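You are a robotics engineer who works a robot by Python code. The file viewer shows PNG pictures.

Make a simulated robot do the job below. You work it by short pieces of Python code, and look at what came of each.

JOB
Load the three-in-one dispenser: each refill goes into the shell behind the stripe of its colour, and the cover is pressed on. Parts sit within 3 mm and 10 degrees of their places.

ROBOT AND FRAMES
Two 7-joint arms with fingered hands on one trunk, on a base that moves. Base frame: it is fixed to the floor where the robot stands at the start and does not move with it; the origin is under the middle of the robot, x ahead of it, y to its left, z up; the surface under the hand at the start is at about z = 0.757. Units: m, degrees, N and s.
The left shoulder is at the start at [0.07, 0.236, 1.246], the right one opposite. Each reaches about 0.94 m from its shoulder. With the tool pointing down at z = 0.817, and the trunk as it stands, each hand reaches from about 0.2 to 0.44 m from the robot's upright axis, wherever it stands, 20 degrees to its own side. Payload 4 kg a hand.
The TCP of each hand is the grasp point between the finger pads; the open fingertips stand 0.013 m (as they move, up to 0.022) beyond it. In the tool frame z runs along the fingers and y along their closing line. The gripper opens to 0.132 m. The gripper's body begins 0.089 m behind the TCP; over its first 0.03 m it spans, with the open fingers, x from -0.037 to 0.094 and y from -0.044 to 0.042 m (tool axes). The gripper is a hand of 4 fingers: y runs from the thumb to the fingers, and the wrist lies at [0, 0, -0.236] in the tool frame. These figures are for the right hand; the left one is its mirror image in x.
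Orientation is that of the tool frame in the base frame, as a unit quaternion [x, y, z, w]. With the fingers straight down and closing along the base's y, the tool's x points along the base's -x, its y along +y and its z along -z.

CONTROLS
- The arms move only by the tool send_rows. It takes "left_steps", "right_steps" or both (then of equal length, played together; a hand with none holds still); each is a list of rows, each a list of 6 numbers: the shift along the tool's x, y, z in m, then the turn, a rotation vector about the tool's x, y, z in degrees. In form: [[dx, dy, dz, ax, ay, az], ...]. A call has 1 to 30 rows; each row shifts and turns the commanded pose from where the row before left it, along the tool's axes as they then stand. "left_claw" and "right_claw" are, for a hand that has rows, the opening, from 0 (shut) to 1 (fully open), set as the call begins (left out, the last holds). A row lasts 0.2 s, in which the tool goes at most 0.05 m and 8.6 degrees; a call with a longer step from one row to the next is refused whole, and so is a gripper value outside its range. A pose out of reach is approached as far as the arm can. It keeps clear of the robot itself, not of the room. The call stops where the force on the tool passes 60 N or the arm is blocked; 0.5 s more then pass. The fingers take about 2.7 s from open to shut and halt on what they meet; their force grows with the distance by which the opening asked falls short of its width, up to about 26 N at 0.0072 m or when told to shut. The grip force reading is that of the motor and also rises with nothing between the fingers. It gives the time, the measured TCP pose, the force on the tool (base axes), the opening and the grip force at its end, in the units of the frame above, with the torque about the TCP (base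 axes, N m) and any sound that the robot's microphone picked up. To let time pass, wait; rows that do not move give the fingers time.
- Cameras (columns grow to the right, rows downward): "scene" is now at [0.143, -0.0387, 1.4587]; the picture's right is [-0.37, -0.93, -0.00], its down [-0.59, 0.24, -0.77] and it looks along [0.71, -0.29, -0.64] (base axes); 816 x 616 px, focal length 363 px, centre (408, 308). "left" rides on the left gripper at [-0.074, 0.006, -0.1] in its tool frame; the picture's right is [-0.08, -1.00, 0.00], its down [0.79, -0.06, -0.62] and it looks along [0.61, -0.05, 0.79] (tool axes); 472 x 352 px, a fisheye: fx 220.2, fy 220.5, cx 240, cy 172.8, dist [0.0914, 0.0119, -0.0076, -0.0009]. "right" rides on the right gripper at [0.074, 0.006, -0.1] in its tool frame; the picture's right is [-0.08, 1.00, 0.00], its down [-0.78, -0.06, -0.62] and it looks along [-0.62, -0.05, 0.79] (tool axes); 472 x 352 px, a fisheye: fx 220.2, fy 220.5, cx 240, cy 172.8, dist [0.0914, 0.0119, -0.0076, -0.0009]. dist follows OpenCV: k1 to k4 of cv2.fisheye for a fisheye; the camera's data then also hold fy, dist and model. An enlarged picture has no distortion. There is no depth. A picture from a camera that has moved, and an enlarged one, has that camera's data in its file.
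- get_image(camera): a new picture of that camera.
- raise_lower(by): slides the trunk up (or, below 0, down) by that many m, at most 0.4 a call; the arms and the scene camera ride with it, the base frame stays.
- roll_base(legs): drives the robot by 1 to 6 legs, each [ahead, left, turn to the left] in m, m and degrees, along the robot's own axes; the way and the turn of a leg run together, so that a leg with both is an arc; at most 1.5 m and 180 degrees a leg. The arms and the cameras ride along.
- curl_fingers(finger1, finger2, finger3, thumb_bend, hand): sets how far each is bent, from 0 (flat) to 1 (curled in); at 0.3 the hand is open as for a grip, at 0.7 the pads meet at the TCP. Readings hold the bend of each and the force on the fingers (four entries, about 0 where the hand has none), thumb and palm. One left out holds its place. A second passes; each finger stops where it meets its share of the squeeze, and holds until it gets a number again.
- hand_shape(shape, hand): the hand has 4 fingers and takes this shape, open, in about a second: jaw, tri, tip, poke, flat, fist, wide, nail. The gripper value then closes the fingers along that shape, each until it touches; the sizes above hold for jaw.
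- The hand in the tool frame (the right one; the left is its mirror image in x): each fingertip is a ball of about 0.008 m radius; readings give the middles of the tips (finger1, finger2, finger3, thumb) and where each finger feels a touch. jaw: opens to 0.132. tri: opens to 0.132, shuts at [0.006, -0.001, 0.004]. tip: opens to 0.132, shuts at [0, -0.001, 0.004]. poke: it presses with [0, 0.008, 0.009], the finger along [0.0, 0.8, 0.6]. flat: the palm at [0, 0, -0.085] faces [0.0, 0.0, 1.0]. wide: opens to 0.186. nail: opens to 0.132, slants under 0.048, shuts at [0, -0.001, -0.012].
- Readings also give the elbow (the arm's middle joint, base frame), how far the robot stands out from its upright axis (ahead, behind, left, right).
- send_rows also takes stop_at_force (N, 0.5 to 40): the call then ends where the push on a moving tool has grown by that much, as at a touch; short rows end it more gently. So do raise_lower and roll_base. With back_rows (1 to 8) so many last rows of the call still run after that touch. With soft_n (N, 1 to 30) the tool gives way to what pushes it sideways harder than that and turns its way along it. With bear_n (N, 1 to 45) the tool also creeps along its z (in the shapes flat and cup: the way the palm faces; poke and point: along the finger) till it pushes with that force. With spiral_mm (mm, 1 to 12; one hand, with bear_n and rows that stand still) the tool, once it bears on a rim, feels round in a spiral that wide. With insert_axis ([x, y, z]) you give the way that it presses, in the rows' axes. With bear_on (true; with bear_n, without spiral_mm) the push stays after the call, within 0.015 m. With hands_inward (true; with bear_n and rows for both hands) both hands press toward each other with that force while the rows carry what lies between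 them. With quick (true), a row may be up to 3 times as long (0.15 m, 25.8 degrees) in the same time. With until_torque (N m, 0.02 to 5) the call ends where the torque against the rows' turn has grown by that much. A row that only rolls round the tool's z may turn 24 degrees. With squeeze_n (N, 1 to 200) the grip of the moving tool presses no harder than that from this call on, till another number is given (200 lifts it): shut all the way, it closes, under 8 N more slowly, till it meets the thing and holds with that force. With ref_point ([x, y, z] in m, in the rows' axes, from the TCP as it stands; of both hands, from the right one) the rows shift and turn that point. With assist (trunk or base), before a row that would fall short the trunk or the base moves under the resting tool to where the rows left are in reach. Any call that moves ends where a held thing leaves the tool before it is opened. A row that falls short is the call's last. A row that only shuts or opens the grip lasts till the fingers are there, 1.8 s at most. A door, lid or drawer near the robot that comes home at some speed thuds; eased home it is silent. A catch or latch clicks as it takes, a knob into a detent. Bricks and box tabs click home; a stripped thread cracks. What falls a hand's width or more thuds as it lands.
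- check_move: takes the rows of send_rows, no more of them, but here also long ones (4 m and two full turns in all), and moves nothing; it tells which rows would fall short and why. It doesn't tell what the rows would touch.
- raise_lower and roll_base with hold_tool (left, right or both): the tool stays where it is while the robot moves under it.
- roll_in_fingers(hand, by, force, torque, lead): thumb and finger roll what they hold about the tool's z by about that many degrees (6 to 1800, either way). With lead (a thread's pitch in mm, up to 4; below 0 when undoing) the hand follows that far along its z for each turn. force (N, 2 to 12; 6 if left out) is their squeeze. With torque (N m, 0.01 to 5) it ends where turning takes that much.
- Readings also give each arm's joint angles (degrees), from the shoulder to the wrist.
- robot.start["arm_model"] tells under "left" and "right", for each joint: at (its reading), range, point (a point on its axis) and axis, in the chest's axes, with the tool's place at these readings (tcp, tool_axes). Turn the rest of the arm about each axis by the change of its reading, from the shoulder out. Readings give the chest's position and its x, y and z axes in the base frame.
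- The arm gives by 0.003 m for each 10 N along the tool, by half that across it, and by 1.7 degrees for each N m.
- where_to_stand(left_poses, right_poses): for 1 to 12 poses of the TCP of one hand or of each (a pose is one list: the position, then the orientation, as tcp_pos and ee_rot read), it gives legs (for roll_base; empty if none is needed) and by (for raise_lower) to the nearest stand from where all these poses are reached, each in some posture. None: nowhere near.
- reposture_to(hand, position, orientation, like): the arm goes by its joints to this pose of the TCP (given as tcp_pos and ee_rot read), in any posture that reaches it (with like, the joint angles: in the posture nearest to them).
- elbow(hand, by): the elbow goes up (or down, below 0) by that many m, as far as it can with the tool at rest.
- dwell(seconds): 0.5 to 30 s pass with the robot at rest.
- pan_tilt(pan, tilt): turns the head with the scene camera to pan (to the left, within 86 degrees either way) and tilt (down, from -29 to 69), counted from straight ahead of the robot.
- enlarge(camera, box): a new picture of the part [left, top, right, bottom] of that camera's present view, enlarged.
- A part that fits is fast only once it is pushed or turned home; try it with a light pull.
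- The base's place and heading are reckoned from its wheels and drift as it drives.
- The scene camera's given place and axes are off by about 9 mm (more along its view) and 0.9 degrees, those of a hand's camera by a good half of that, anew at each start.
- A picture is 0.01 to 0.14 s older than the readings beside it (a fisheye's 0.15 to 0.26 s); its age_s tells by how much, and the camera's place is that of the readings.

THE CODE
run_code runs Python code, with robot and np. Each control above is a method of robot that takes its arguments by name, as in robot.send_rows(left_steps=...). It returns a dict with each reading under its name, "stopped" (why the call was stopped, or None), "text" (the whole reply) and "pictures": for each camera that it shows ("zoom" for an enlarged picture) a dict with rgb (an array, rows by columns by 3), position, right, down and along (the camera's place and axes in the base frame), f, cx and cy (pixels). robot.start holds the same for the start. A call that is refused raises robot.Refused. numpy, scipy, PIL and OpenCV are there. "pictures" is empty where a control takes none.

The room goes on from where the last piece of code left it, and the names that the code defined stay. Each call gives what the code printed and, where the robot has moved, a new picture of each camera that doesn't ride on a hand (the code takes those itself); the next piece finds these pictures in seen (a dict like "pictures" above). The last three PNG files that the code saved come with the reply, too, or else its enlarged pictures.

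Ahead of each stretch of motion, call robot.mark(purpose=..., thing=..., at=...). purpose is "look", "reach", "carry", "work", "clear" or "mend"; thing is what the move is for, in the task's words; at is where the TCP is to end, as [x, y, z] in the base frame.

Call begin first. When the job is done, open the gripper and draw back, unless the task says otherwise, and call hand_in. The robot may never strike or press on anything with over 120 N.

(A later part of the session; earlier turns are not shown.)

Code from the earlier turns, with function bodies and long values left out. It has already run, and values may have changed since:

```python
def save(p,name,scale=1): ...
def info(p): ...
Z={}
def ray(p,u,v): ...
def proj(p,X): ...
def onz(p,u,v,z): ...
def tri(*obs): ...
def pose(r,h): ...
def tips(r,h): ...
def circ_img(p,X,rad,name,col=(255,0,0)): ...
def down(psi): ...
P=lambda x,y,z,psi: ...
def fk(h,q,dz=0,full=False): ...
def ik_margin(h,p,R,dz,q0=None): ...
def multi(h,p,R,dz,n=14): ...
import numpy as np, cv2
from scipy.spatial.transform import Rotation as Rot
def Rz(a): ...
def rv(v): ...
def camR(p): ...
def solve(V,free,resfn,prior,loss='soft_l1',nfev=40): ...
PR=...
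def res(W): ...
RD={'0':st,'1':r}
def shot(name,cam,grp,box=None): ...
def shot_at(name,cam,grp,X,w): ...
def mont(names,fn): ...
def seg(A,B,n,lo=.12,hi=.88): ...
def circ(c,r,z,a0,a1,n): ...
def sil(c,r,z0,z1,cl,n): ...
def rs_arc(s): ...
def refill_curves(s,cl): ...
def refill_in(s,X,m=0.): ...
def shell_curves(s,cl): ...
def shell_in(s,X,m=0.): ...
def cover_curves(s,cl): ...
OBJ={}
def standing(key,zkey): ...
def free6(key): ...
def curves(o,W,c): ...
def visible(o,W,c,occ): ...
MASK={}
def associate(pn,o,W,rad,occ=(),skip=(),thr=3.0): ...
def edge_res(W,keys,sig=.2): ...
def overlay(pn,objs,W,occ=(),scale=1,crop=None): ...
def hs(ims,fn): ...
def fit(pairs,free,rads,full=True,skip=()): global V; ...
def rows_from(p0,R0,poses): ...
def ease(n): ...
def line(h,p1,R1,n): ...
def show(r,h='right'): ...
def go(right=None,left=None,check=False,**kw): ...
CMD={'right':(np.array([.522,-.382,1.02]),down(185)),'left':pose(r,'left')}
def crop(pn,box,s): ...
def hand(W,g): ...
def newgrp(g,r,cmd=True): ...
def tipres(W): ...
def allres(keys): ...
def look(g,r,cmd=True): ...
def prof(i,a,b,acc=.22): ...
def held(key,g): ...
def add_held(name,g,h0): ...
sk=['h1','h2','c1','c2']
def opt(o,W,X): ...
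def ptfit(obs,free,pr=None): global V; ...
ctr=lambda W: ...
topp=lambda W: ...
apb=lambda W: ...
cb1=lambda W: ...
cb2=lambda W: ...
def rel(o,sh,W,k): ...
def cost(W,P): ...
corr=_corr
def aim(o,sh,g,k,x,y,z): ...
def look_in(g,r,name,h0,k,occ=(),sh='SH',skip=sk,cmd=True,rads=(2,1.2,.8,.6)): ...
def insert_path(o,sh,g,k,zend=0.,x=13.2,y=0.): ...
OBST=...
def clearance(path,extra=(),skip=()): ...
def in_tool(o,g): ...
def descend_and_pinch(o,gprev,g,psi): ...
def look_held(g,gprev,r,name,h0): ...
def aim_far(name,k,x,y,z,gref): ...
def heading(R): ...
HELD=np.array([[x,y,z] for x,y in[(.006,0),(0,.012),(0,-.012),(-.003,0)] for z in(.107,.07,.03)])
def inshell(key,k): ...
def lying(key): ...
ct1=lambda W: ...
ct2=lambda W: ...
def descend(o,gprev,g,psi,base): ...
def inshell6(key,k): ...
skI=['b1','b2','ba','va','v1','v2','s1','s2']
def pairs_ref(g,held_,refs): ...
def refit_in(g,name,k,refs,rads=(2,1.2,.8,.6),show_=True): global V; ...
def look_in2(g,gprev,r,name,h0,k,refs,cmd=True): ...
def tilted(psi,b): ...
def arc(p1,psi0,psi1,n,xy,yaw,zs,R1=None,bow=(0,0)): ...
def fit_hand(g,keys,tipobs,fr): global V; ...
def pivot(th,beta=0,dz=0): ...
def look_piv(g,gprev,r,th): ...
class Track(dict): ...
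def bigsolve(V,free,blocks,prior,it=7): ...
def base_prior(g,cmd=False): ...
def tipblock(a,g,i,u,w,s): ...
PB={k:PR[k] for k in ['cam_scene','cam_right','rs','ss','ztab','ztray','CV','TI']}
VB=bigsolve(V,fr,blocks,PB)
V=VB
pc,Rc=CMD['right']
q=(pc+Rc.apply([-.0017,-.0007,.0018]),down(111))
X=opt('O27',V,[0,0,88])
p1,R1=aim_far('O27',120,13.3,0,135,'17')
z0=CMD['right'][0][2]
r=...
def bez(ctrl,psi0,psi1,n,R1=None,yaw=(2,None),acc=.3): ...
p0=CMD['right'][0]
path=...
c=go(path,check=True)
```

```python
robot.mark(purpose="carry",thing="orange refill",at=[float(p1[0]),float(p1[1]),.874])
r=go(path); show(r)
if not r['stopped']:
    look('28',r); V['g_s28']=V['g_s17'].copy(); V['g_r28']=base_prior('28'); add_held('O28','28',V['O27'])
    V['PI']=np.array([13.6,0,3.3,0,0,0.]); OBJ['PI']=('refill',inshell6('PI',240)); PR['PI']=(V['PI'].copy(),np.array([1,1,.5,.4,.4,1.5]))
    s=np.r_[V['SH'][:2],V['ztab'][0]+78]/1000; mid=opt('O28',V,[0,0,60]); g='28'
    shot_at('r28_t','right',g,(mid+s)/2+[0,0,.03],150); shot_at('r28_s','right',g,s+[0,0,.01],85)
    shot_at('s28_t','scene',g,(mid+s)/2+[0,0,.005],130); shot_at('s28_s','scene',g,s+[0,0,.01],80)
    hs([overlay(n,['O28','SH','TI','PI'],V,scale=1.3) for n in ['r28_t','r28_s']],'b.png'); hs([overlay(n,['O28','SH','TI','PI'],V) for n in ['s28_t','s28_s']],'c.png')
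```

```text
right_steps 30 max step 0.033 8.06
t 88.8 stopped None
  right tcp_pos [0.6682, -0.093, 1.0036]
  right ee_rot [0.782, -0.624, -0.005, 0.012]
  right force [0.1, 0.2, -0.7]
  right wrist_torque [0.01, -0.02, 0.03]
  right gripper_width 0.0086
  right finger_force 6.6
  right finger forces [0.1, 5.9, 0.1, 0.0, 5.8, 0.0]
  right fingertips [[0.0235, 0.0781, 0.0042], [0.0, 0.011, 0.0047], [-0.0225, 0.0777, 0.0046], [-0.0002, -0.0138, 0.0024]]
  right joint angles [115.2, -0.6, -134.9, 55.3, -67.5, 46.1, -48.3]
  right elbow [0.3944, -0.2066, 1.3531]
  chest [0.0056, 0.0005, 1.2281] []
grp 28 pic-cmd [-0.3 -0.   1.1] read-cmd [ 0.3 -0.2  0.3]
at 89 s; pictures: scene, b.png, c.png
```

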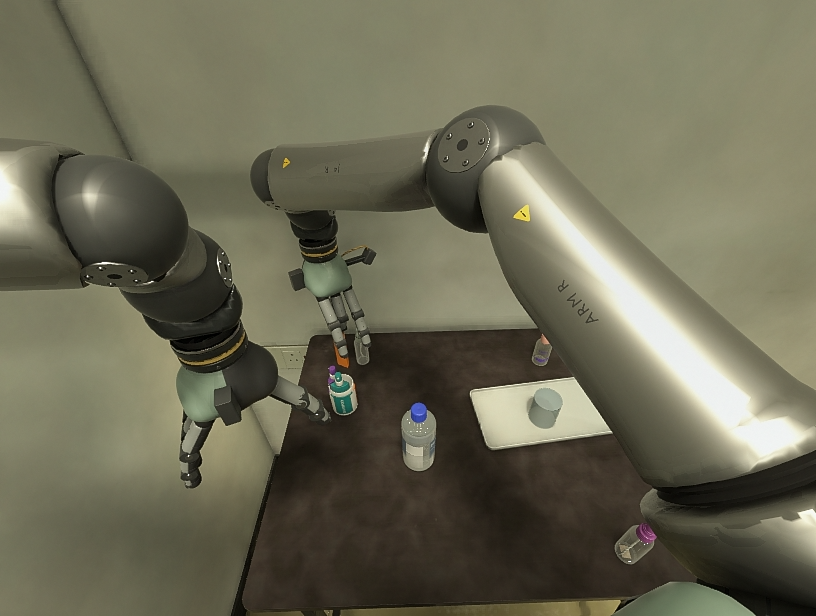

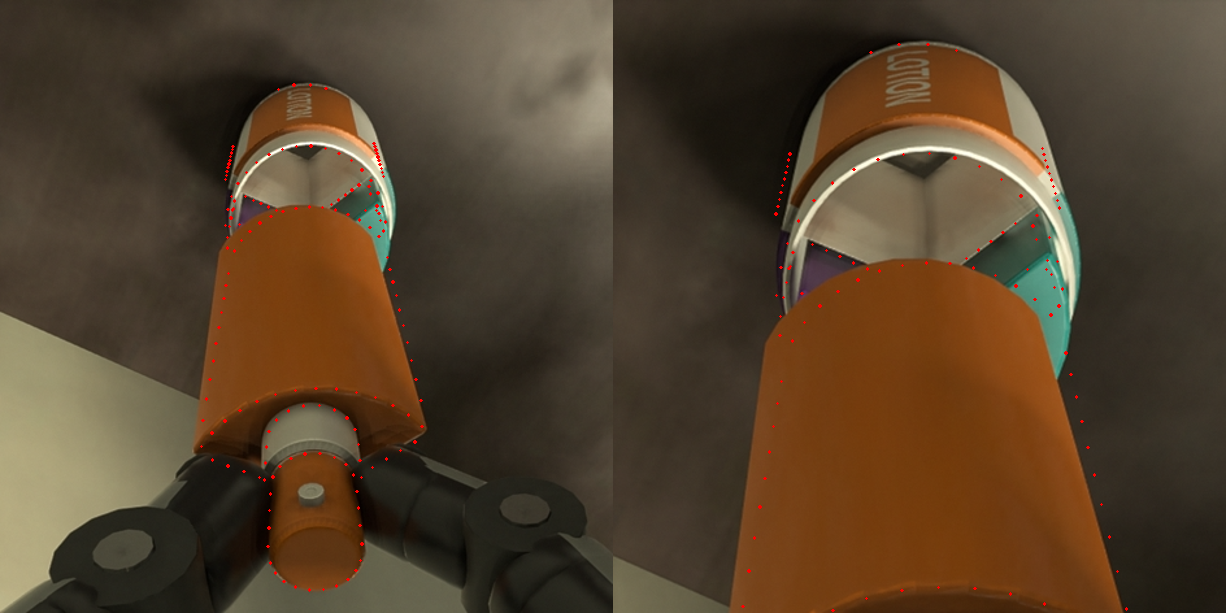

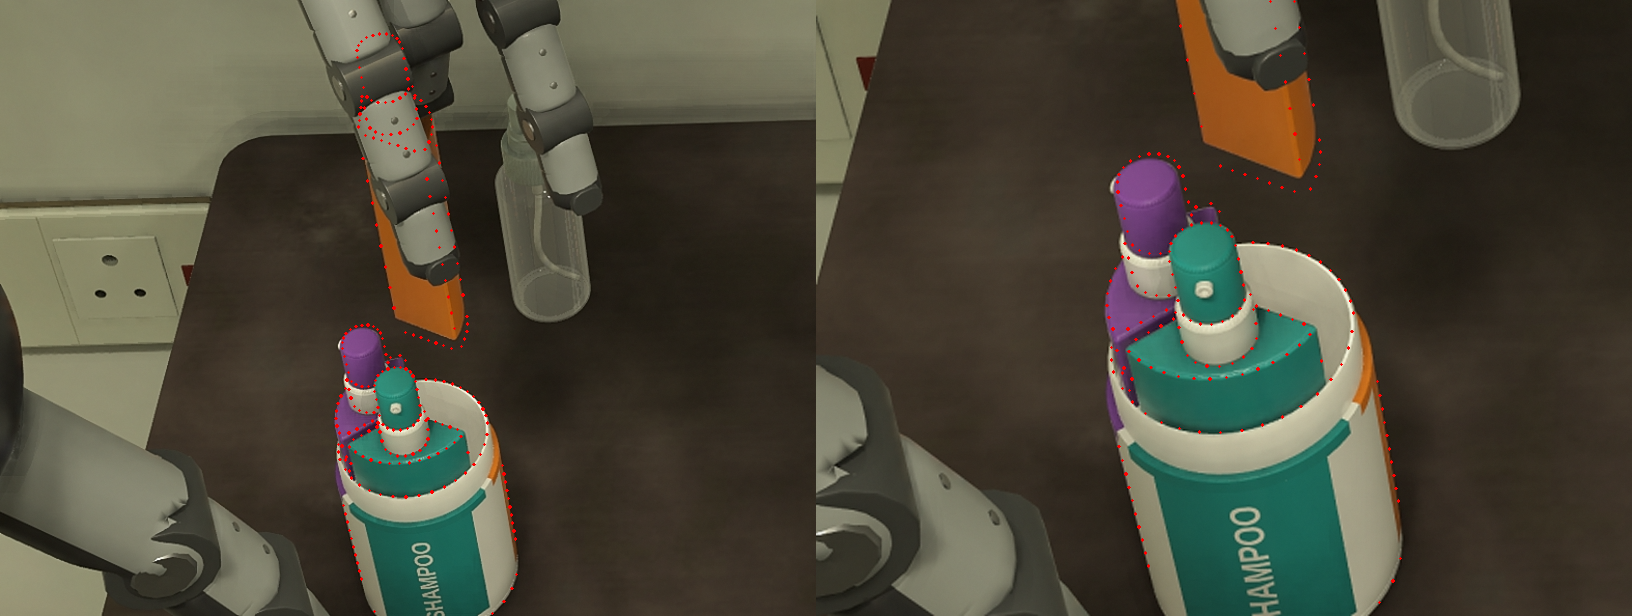

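```python
MASK['s28_t']=[[(295,0),(470,0),(455,110),(440,120),(450,200),(466,270),(455,288),(415,280),(378,215),(368,165),(325,90)]]
MASK['s28_s']=[[(378,0),(492,0),(497,65),(478,95),(440,90),(402,70)]]
PR['g_s28']=(0,np.array([1.,1,1,.08,.08,.08])); PR['SH']=(V['SH'].copy(),np.array([1.5,1.5,1.5]))
keys=[(n,o) for n in ['s28_s','s28_t'] for o in ['SH','TI','PI']]
for rad in [1.5,1,.6]:
    for n,o in keys: associate(n,o,V,rad,[x for x in['SH','TI','PI'] if x!=o],skI if o!='SH' else ())
    V,sd=solve(V,['g_s28','SH','TI','PI'],lambda W:edge_res(W,keys),PR,nfev=10)
for k in ['g_s28','SH','TI','PI']: print(k,np.round(V[k],2))
PR['g_r28']=(base_prior('28'),np.array([2,2,1.2,.15,.15,.15])); PR['O28']=(V['O28'].copy(),np.array([1,1,1,1.5,1.5,3.]))
V['O28'][3]=-3
fit([('r28_t','O28',()),('r28_s','O28',())],['O28'],[3,2,1],False,skip=sk)
fit([('r28_t','SH',('O28',)),('r28_s','SH',('O28',))],['g_r28'],[2.5,1.5,1],False)
refit_in('28','O28',120,['TI','PI'],rads=(2,1.5,1,.6))
```

```text
g_s28 [ 0.48 -0.32  0.63  0.09  0.09  0.07]
SH [665.13 -77.76 164.73]
TI [13.15  0.26  3.34 -0.15 -0.23  0.55]
PI [13.44  0.87  3.31 -0.25  0.41 -0.24]
O28 [  1.13   0.83  -8.57  -2.93  -0.09 179.74] [0.17 0.06 0.22 0.06 0.07 0.4 ]
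[(('r28_t', 'O28'), 78, 0.67), (('r28_s', 'O28'), 38, 0.44)]
g_r28 [ 1.41  1.56 -0.52  0.1   0.01  0.02] [0.41 0.4  0.38 0.07 0.07 0.12]
[(('r28_t', 'SH'), 53, 0.35), (('r28_s', 'SH'), 53, 0.46)]
O28 [  1.14   0.82  -8.55  -2.9   -0.09 179.9 ]
g_r28 [ 1.43  0.86 -0.96  0.25 -0.01  0.12]
g_s28 [ 0.67 -0.3   0.74  0.06  0.11  0.1 ]
[(('r28_t', 'O28'), 77, 0.6), (('r28_s', 'O28'), 38, 0.41), (('s28_t', 'O28'), 23, 0.22), (('s28_s', 'O28'), 19, 0.28), (('r28_t', 'SH'), 50, 0.09), (('r28_s', 'SH'), 50, 0.67), (('s28_t', 'SH'), 53, 0.32), (('s28_s', 'SH'), 53, 0.23), (('r28_t', 'TI'), 8, 1.39), (('r28_s', 'TI'), 8, 1.25), (('s28_t', 'TI'), 63, 0.36), (('s28_t', 'PI'), 43, 0.38), (('s28_s', 'TI'), 63, 0.41), (('s28_s', 'PI'), 43, 0.45)]
REL (array([ 15.6489,   2.7244, 134.7821]), array([ 15.3984,  -0.5331, 254.489 ]), np.float64(-1.8836128698996821))
at 89 s; pictures: b.png, c.png
```

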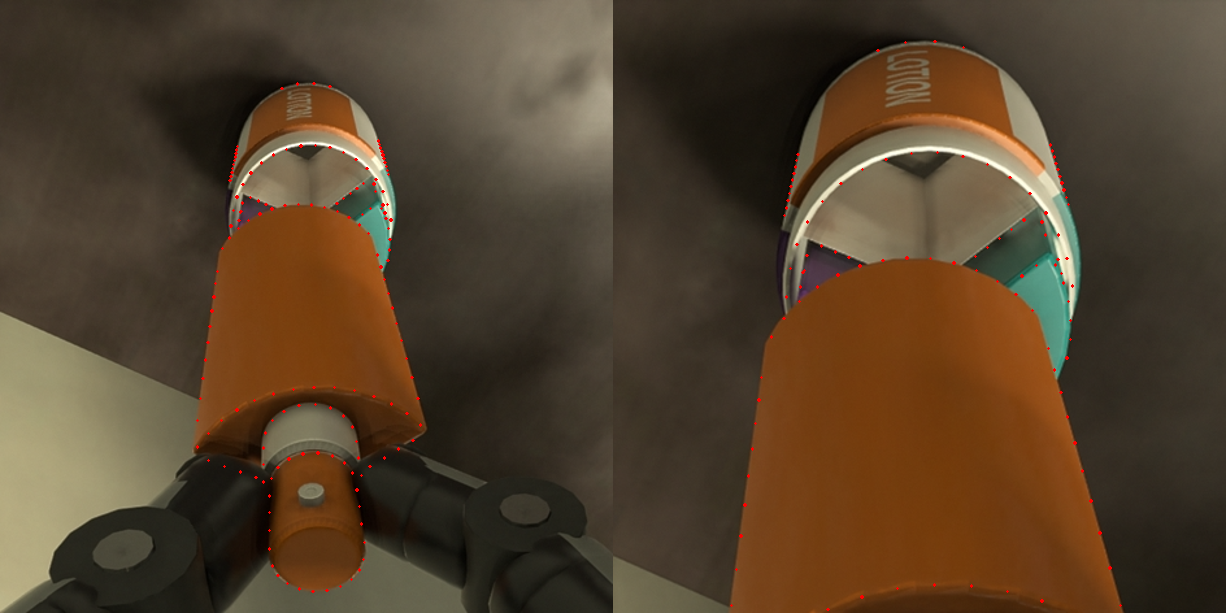

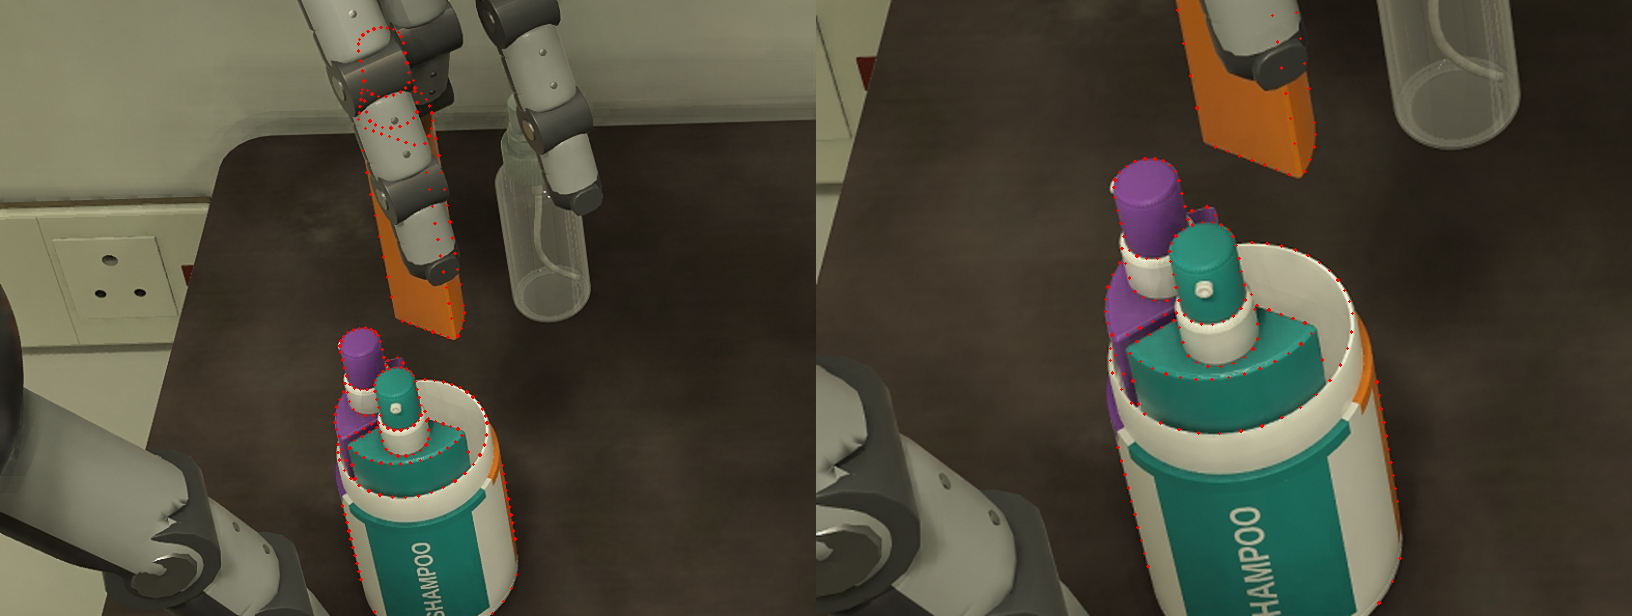

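```python
pa,Ra=aim('O28','SH','28',120,14.6,0.0,125); p1,R1=aim('O28','SH','28',120,14.2,0,98.5)
path=line('right',pa,Ra,3); path+=[(pa+(p1-pa)*s,R1) for s in (.35,.7,.92,1)]
r=go(path); show(r)
def finger_mask(g,names):
    p,R=hand(V,g); ft=np.array(RD[g]['right_fingertips'])
    for n in names:
        c=corr(Z[n],V); MASK[n]=[]
        for i in (0,2):
            tip=ft[i]; base=np.array([tip[0],.03,-.08]); mid=(tip+base)/2+[0,.007,-.004]
            for A,B in((tip,mid),(mid,base)):
                P_=np.array([p/1000+R@q for q in(A,B)]); uv=proj(c,P_); rad=.0125*c['f']/((P_[0]-c['position'])@c['along'])
                a=np.linspace(0,2*np.pi,16); pts_=np.vstack([q+rad*np.c_[np.cos(a),np.sin(a)] for q in uv]).astype(np.float32)
                MASK[n].append(cv2.convexHull(pts_)[:,0].tolist())
def look_in3(g,gprev,r,name,h0,k,refs,cmd=True):
    look(g,r,cmd); V['g_s'+g]=V['g_s'+gprev].copy(); PR['g_s'+g]=(0,np.array([1.,1,1,.08,.08,.08]))
    V['g_r'+g]=base_prior(g)+np.r_[(V['g_r'+gprev]-base_prior(gprev))[:3],0,0,0]; PR['g_r'+g]=(base_prior(g),np.array([2,2,1.2,.15,.15,.15]))
    add_held(name,g,h0); PR[name]=(V[name].copy(),np.array([.5,.5,.5,.7,.7,1.5]))
    s=np.r_[V['SH'][:2],V['ztab'][0]+78]/1000; mid=opt(name,V,[0,0,60])
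    shot_at('r%s_t'%g,'right',g,(mid+s)/2+[0,0,.03],150); shot_at('r%s_s'%g,'right',g,s+[0,0,.01],85)
    shot_at('s%s_t'%g,'scene',g,(mid+s)/2+[0,0,.005],130); shot_at('s%s_s'%g,'scene',g,s+[0,0,.01],80)
    finger_mask(g,['s%s_t'%g,'s%s_s'%g])
    refit_in(g,name,k,refs,rads=(2.5,2,1.2,.8,.6))
look_in3('29','28',r,'O29',V['O28'],120,['TI','PI'])
```

```text
right_steps 7 max step 0.0093 1.02
t 90.5 stopped None
  right tcp_pos [0.6679, -0.0927, 0.9683]
  right ee_rot [0.791, -0.612, -0.014, 0.021]
  right force [0.6, -0.3, -0.2]
  right wrist_torque [0.0, 0.02, 0.02]
  right gripper_width 0.0086
  right finger_force 6.2
  right finger forces [0.0, 5.8, 0.1, 0.1, 5.9, 0.0]
  right fingertips [[0.0235, 0.0781, 0.0042], [0.0, 0.011, 0.0047], [-0.0225, 0.0777, 0.0046], [-0.0002, -0.0138, 0.0024]]
  right joint angles [111.4, -1.6, -136.3, 53.5, -65.6, 45.9, -49.5]
  right elbow [0.4021, -0.2041, 1.3313]
  chest [0.0057, 0.0006, 1.2281] []
grp 29 pic-cmd [ 0.7 -0.6  1.2] read-cmd [ 0.1 -1.1  1.3]
O29 [  1.32   0.85  -8.75  -2.96  -0.24 179.93]
g_r29 [-1.2   1.09 -0.29  0.17 -0.15  0.05]
g_s29 [ 0.77 -0.43  0.71  0.1   0.11  0.07]
[(('r29_t', 'O29'), 77, 0.63), (('r29_s', 'O29'), 56, 0.64), (('s29_t', 'O29'), 18, 0.36), (('s29_s', 'O29'), 18, 0.32), (('r29_t', 'SH'), 47, 0.39), (('r29_s', 'SH'), 41, 0.72), (('s29_t', 'SH'), 54, 0.18), (('s29_s', 'SH'), 45, 0.24), (('r29_t', 'PI'), 3, 0.9), (('r29_s', 'PI'), 3, 0.63), (('s29_t', 'TI'), 63, 0.36), (('s29_t', 'PI'), 42, 0.41), (('s29_s', 'TI'), 63, 0.46), (('s29_s', 'PI'), 42, 0.49)]
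REL (array([13.7242, -1.045 , 99.3363]), array([ 14.5195,  -1.4636, 219.0844]), np.float64(-0.18066698910563841))
at 91 s; pictures: scene, b.png, c.png
```

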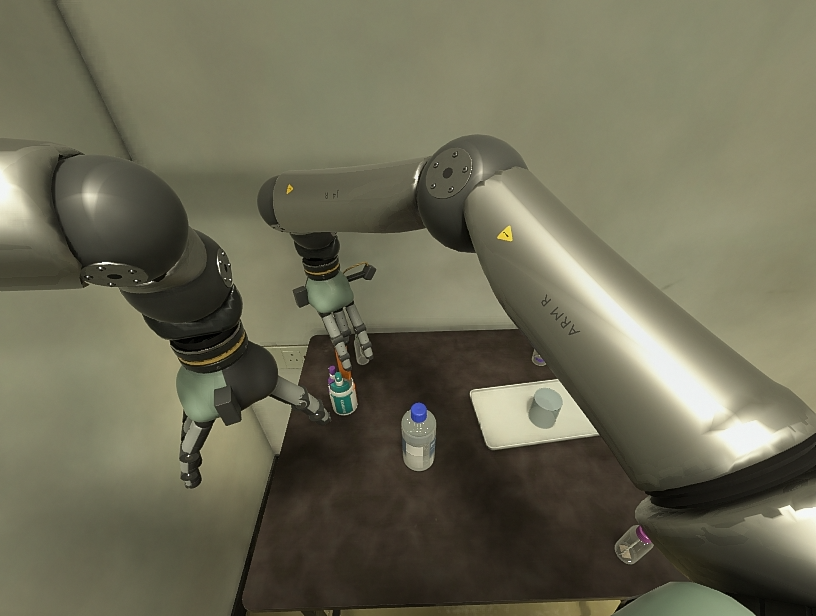

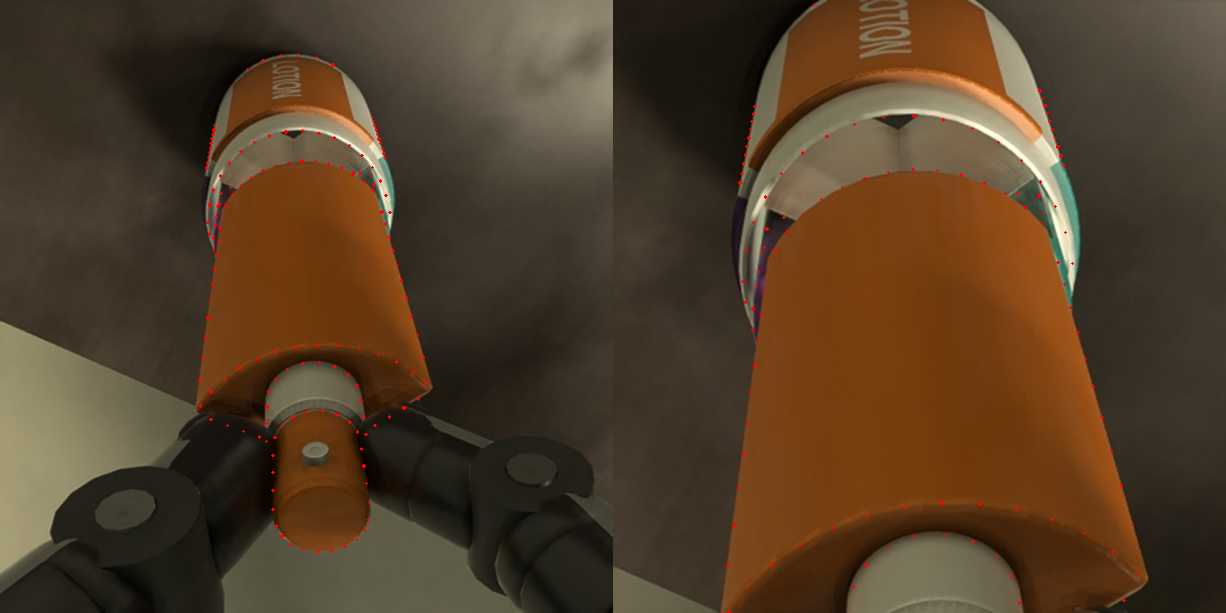

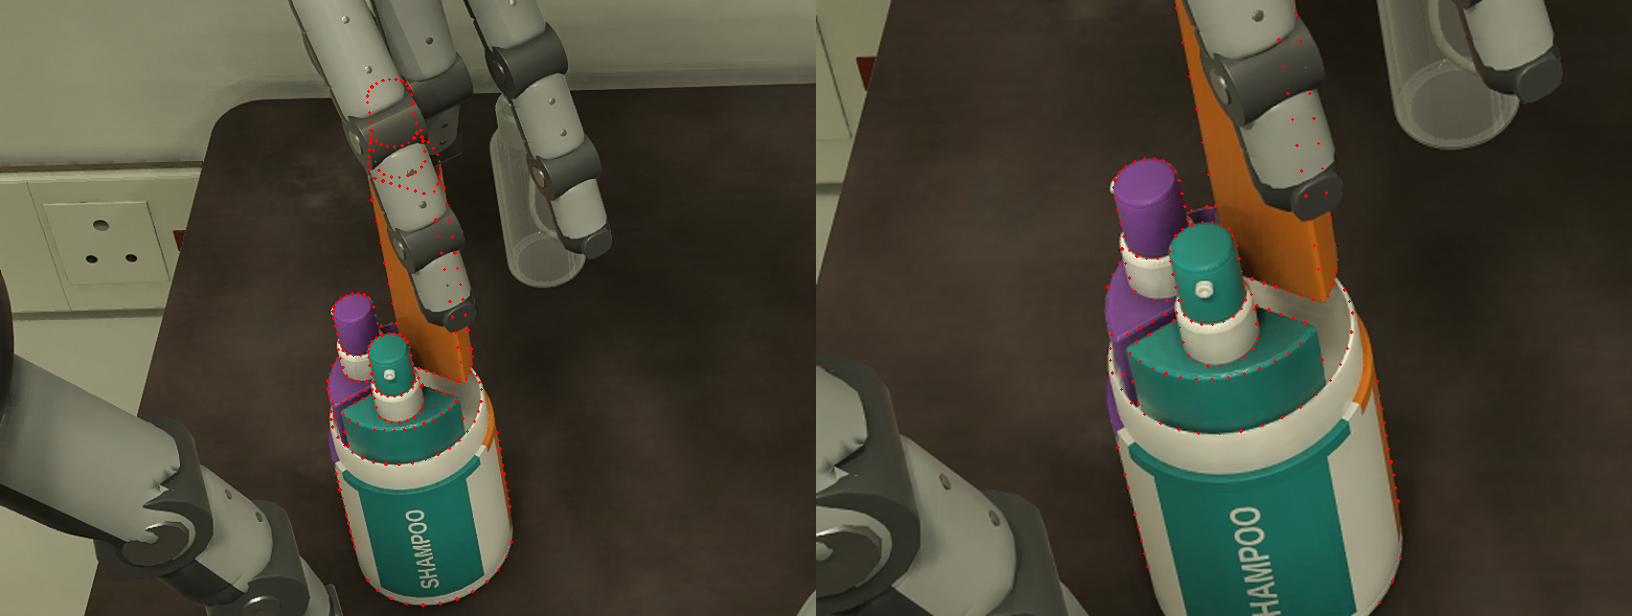

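```python
path=[aim('O29','SH','29',120,x,y,z) for x,y,z in[(13.8,-.4,97.5),(13.8,-.25,95),(13.7,-.2,92.5),(13.5,-.2,88),(13.3,-.2,83.5)]]
r=go(path,stop_at_force=2.5); show(r)
look_in3('30','29',r,'O30',V['O29'],120,['TI','PI'],cmd=not r['stopped'])
```

```text
right_steps 5 max step 0.0045 0.47
t 91.9 stopped None
  right tcp_pos [0.6693, -0.0909, 0.9519]
  right ee_rot [0.791, -0.611, -0.009, 0.024]
  right force [0.2, 0.2, 0.0]
  right wrist_torque [0.03, -0.01, 0.02]
  right gripper_width 0.0086
  right finger_force 6.1
  right finger forces [0.0, 5.9, 0.0, 0.1, 5.9, 0.0]
  right fingertips [[0.0235, 0.0781, 0.0042], [0.0, 0.011, 0.0047], [-0.0225, 0.0777, 0.0046], [-0.0002, -0.0138, 0.0024]]
  right joint angles [109.8, -2.3, -136.6, 52.8, -64.9, 44.6, -48.9]
  right elbow [0.4066, -0.1967, 1.3258]
  chest [0.0058, 0.0006, 1.2281] []
grp 30 pic-cmd [0.3 0.5 1.9] read-cmd [ 0.6 -0.8  0.7]
O30 [ -0.57   0.67  -6.87  -2.69   1.81 178.01]
g_r30 [ 0.08  1.45 -1.45 -0.08 -0.01 -0.04]
g_s30 [ 0.21 -0.46  0.69  0.11  0.07  0.06]
[(('r30_t', 'O30'), 79, 0.68), (('r30_s', 'O30'), 63, 0.81), (('s30_t', 'O30'), 10, 1.21), (('s30_s', 'O30'), 10, 1.21), (('r30_t', 'SH'), 33, 0.7), (('r30_s', 'SH'), 27, 0.76), (('s30_t', 'SH'), 50, 0.18), (('s30_s', 'SH'), 41, 0.18), (('r30_t', 'TI'), 4, 0.58), (('r30_s', 'TI'), 4, 0.85), (('s30_t', 'TI'), 60, 0.37), (('s30_t', 'PI'), 42, 0.64), (('s30_s', 'TI'), 60, 0.39), (('s30_s', 'PI'), 42, 0.55)]
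REL (array([16.1896,  0.4113, 80.996 ]), array([ 10.548 ,   0.8623, 200.6137]), np.float64(-2.0882597174699775))
at 92 s; pictures: scene, b.png, c.png
```

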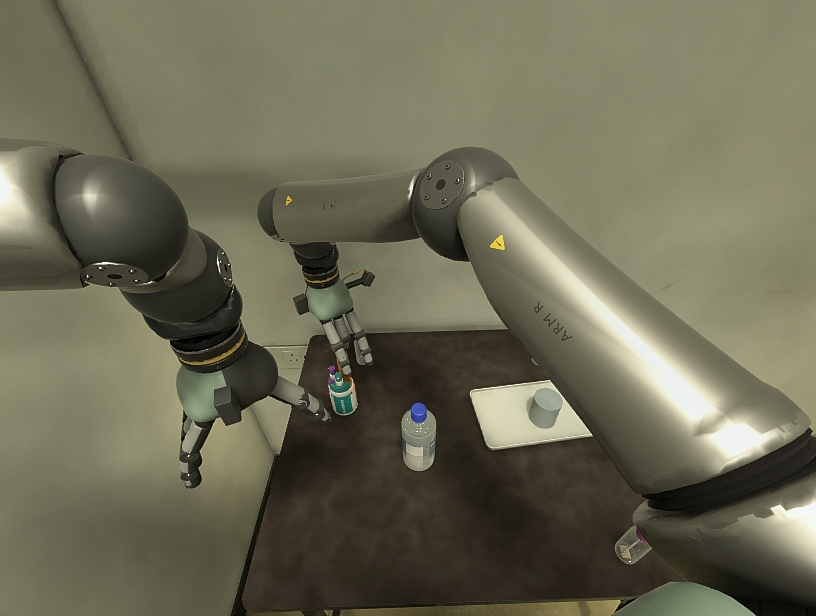

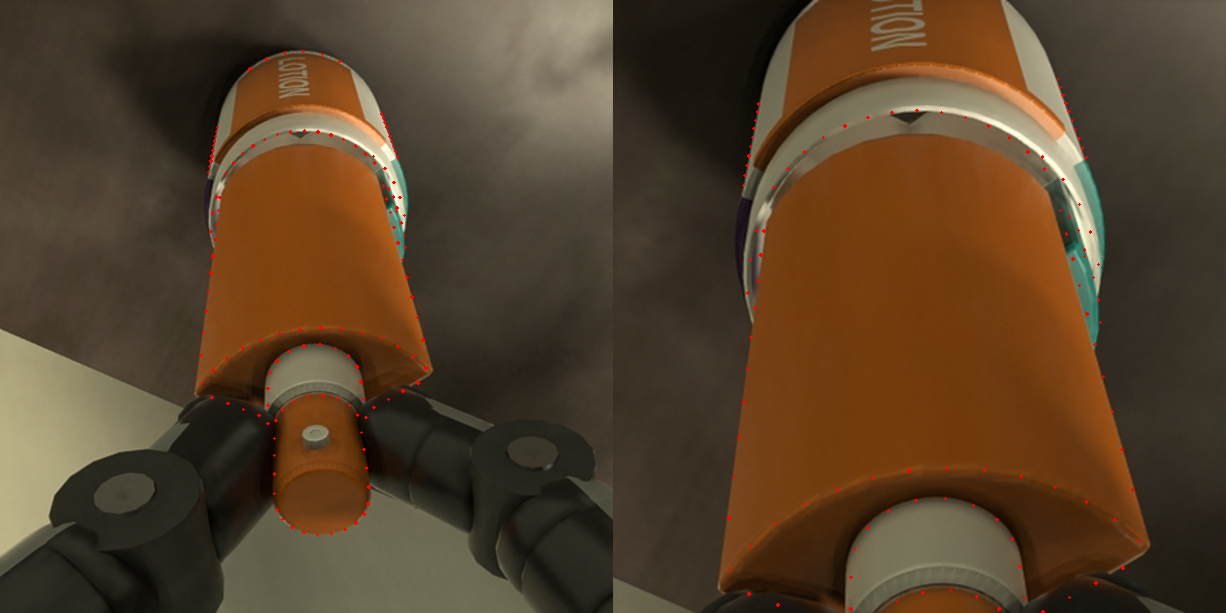

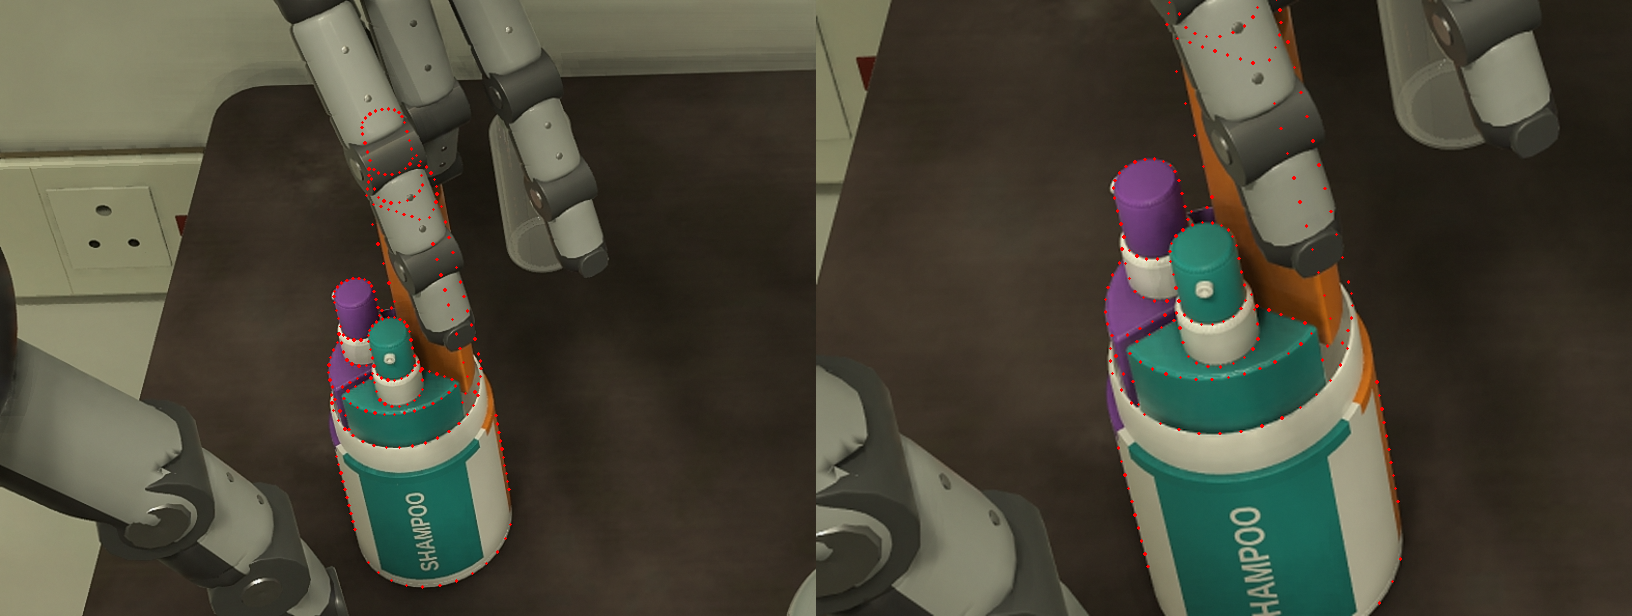

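```python
V['O30']=V['O29'].copy()
fit([('r30_t','O30',()),('r30_s','O30',())],['O30'],[.7,.5],False,skip=sk)
PR['O30']=(V['O29'].copy(),np.array([.15,.15,.15,.15,.15,.4]))
V['g_r30']=base_prior('30')+np.r_[(V['g_r29']-base_prior('29'))]
fit([('r30_t','SH',('O30',)),('r30_s','SH',('O30',))],['g_r30'],[1.5,1],False)
refit_in('30','O30',120,['TI','PI'],rads=(.9,.7,.5))
```

```text
O30 [  1.36   0.9   -8.68  -3.    -0.34 179.34] [0.14 0.05 0.19 0.05 0.06 0.27]
[(('r30_t', 'O30'), 78, 0.59), (('r30_s', 'O30'), 63, 0.58)]
g_r30 [-1.63  0.54  0.41  0.08 -0.41  0.03] [0.39 0.39 0.41 0.08 0.07 0.15]
[(('r30_t', 'SH'), 47, 0.43), (('r30_s', 'SH'), 41, 0.55)]
O30 [  1.34   0.91  -8.68  -2.98  -0.3  179.51]
g_r30 [-1.53  0.52  0.09  0.09 -0.37 -0.01]
g_s30 [ 0.52 -0.48  0.5   0.1   0.08  0.07]
[(('r30_t', 'O30'), 78, 0.59), (('r30_s', 'O30'), 63, 0.54), (('s30_t', 'O30'), 7, 0.7), (('s30_s', 'O30'), 7, 0.74), (('r30_t', 'SH'), 45, 0.37), (('r30_s', 'SH'), 39, 0.63), (('s30_t', 'SH'), 54, 0.01), (('s30_s', 'SH'), 45, 0.22), (('r30_t', 'TI'), 4, 2.12), (('r30_s', 'TI'), 4, 0.86), (('s30_t', 'TI'), 60, 0.36), (('s30_t', 'PI'), 42, 0.37), (('s30_s', 'TI'), 60, 0.38), (('s30_s', 'PI'), 42, 0.54)]
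REL (array([13.8694,  0.4791, 84.3672]), array([ 12.7903,  -0.4826, 204.11  ]), np.float64(-0.6184042758835939))
at 92 s; pictures: b.png, c.png
```

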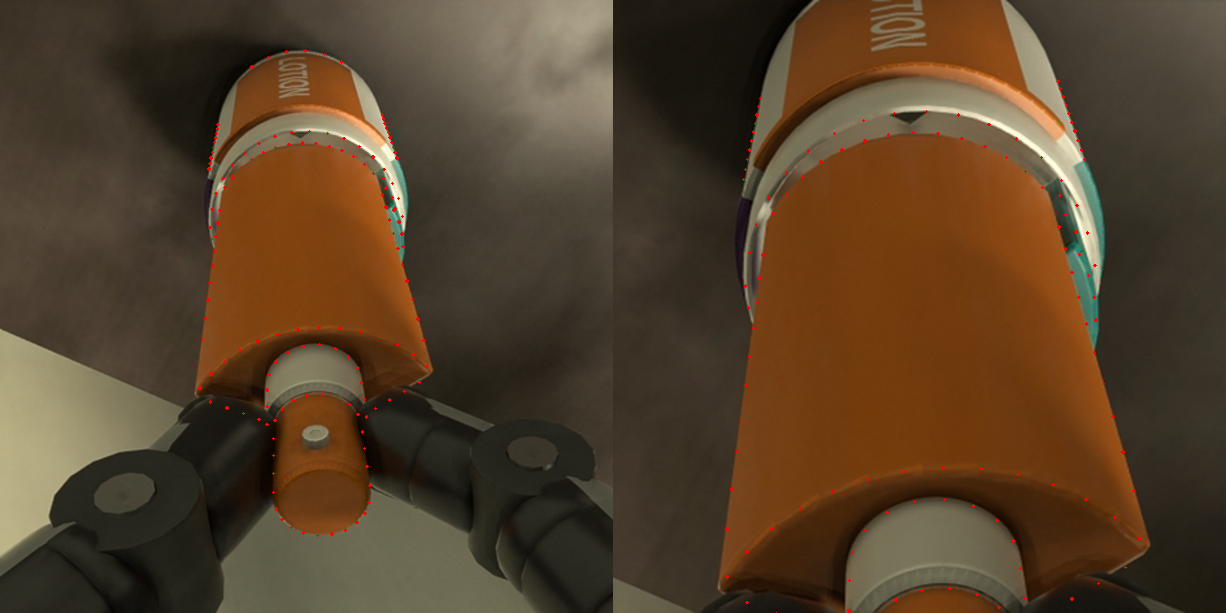

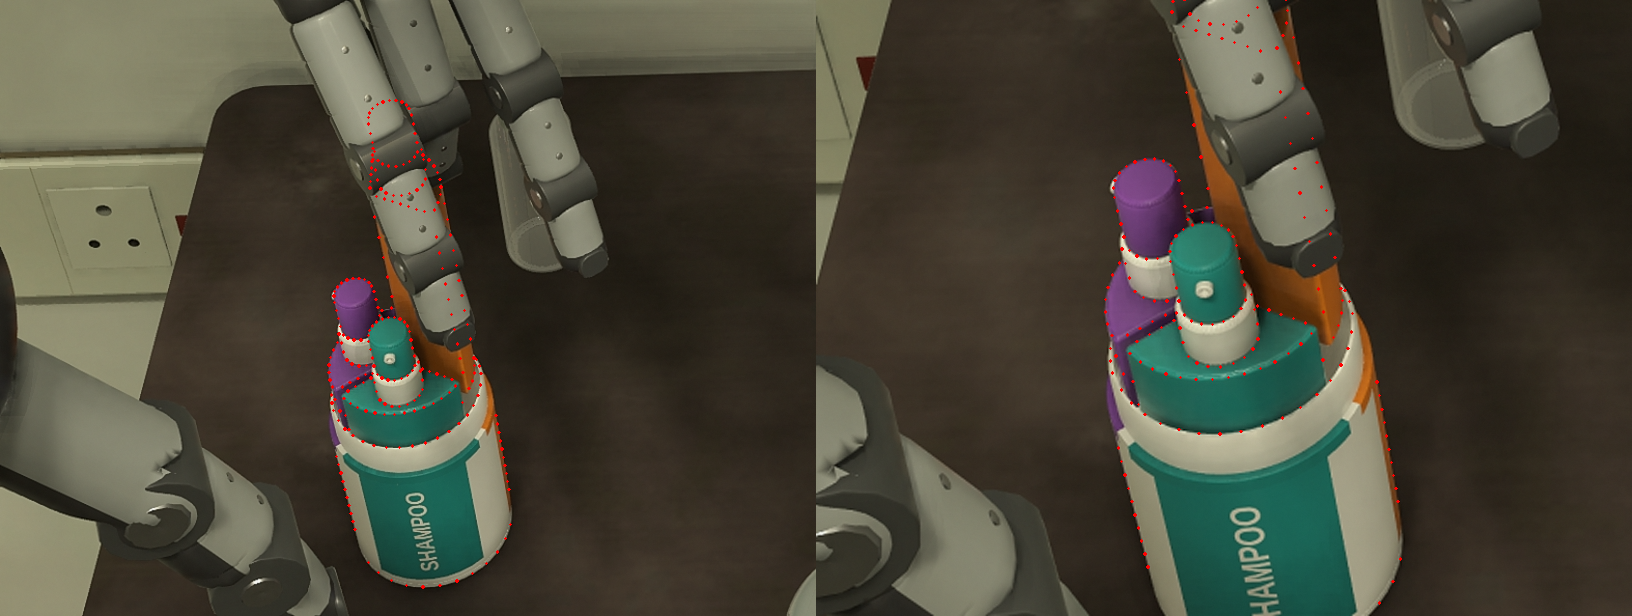

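```python
zs=[83,80.5,78,75.5,73,70,64,55,45,35,25,16,10,6.5,4.5,3,1.5,0.]
pc,Rc=CMD['right']; b0=rel('O30','SH',V,120)[0]; Rk=OBJ['SH'][1](V)[1]@Rz(120); path=[]
for z in zs:
    pA,RA=aim('O30','SH','30',120,13.3,0.1,z); pB=pc+Rk@(np.array([13.3,.1,z])-b0)/1000; s=float(np.clip((72-z)/35,0,1))
    path.append((pB+(pA-pB)*s,Rot.from_rotvec((RA*Rc.inv()).as_rotvec()*s)*Rc))
r=go(path,stop_at_force=3); show(r)
look('31',r,not r['stopped']); V['g_s31']=V['g_s30'].copy(); V['g_r31']=base_prior('31')
s=np.r_[V['SH'][:2],V['ztab'][0]+88]/1000
shot_at('r31_t','right','31',s,150); shot_at('s31_t','scene','31',s,100)
add_held('O31','31',V['O30']); print(rel('O31','SH',V,120))
hs([overlay('r31_t',['O31','SH','TI','PI'],V,scale=1.3),overlay('s31_t',['SH','TI','PI'],V)],'b.png')
```

```text
right_steps 18 max step 0.01 0.26
t 96.9 stopped stopped in row 17 (right hand): the force on the tool changed by as much as was asked; the commanded pose now lies on the row's line, as far along as the tool got
  right tcp_pos [0.6704, -0.0905, 0.8722]
  right ee_rot [0.796, -0.604, -0.015, 0.027]
  right force [-0.5, 0.7, 0.6]
  right wrist_torque [0.04, 0.0, -0.02]
  right gripper_width 0.0085
  right finger_force 6.5
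  right finger forces [0.0, 6.4, 0.0, 0.0, 6.3, 0.0]
  right fingertips [[0.0226, 0.0771, 0.0037], [0.0, 0.011, 0.0047], [-0.0225, 0.0777, 0.0046], [-0.0001, -0.014, 0.0046]]
  right joint angles [98.8, -3.2, -134.1, 45.1, -65.0, 38.4, -53.4]
  right elbow [0.4127, -0.1923, 1.2629]
  chest [0.0044, 0.001, 1.2308] []
grp 31 pic-cmd [-0.2 -1.1  0.4] read-cmd [0. 0. 0.]
(array([15.8802,  0.1532,  3.5772]), array([ 15.4502,   1.2816, 123.3227]), np.float64(0.4361053981570775))
at 97 s; pictures: scene, b.png
```

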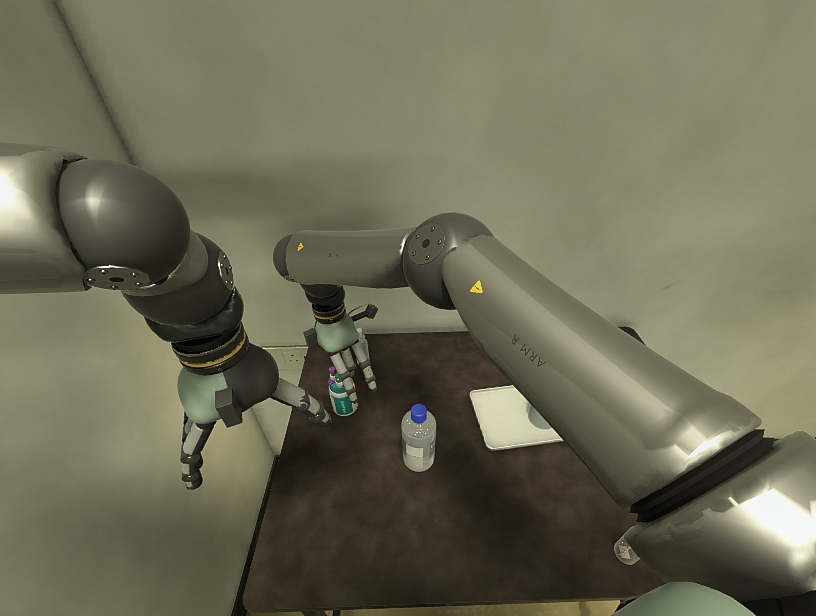

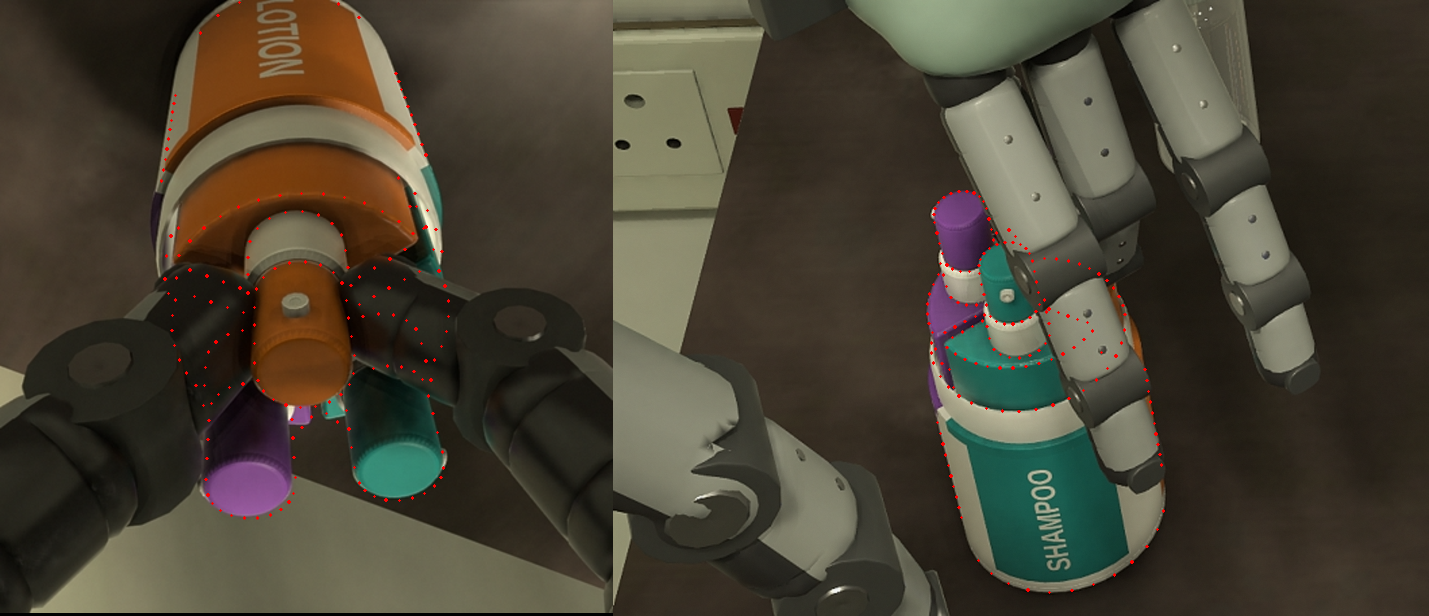

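```python
CMD['right']=(np.r_[path[-1][0][:2],r['right_tcp_pos'][2]],path[-1][1])
p0=CMD['right'][0]; ph=np.array([.4625,-.472,.862])
path=bez([p0+[0,0,.09],p0+[-.005,-.01,.12],[.60,-.25,.98],[.50,-.43,.96],ph+[0,0,.05],ph],heading(CMD['right'][1]),295,20,yaw=(4,19),acc=.3)
print(np.round([q for q,_ in path[:6]],3)); print(clearance(path)); c=go(path,check=True); print(c['text'])
if 'every row is in reach' in c['text']:
    robot.mark(purpose="clear",thing="orange refill",at=[float(x) for x in CMD['right'][0]])
    r=go([CMD['right']],right_claw=0.2); print(r['right_gripper_width'],r['right_finger forces'])
    if r['right_gripper_width']>.02:
        robot.mark(purpose="reach",thing="cover",at=[.4625,-.472,.817])
        r=go(path); print(r['stopped'])
        r=robot.hand_shape(shape="jaw",hand="right"); show(r)
        look('32',r); V['g_s32']=V['g_s30'].copy(); V['g_r32']=base_prior('32')
        shot_at('r32_c','right','32',[.4625,-.472,.80],170); shot_at('s32_c','scene','32',[.4625,-.472,.82],120); shot_at('s32_s','scene','32',[.665,-.078,.83],75)
        hs([overlay('r32_c',['CV'],V,scale=1.3),overlay('s32_c',['CV'],V)],'a.png'); save(Z['s32_s'],'b.png')
```

```text
[[ 0.669 -0.09   0.875]
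 [ 0.669 -0.091  0.885]
 [ 0.669 -0.091  0.901]
 [ 0.667 -0.096  0.923]
 [ 0.66  -0.11   0.946]
 [ 0.647 -0.138  0.961]]
{'water': (0.04, 8), 'spray': (0.079, 1), 'violet': (0.116, 20), 'pink': (0.115, 20), 'cover': (0.019, 20), 'shell': (-0.011, 1)}
right_steps 20 max step 0.0382 0.83
every row is in reach
right fingertips at the last pose, as now bent (base frame): [[0.402, -0.526, 0.858], [0.451, -0.478, 0.858], [0.382, -0.485, 0.858], [0.475, -0.467, 0.859]]
right_steps 1 max step 0.0 0.0
0.0256 [0.0, 0.0, 0.0, 0.0, 0.0, 0.1]
right_steps 20 max step 0.0382 0.83
None
t 104.5 stopped None
  right tcp_pos [0.4625, -0.4722, 0.8615]
  right ee_rot [0.842, -0.539, 0.001, 0.001]
  right force [0.8, 0.0, 0.2]
  right wrist_torque [0.0, 0.02, 0.0]
  right gripper_width 0.1314
  right finger_force 0.0
  right finger forces [0.0, 0.0, 0.1, 0.0, 0.1, 0.0]
  right fingertips [[0.0229, 0.075, 0.0049], [0.0002, 0.073, 0.0048], [-0.0222, 0.0746, 0.0054], [0.0, -0.0729, 0.0056]]
  right joint angles [114.7, 70.7, -131.0, 100.7, -71.2, 4.4, -86.8]
  right elbow [0.2018, -0.5575, 1.2637]
  chest [0.004, -0.002, 1.2264] []
grp 32 pic-cmd [0.  0.1 2.3] read-cmd [ 0.  -0.2 -0.5]
at 105 s; pictures: scene, a.png, b.png
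```

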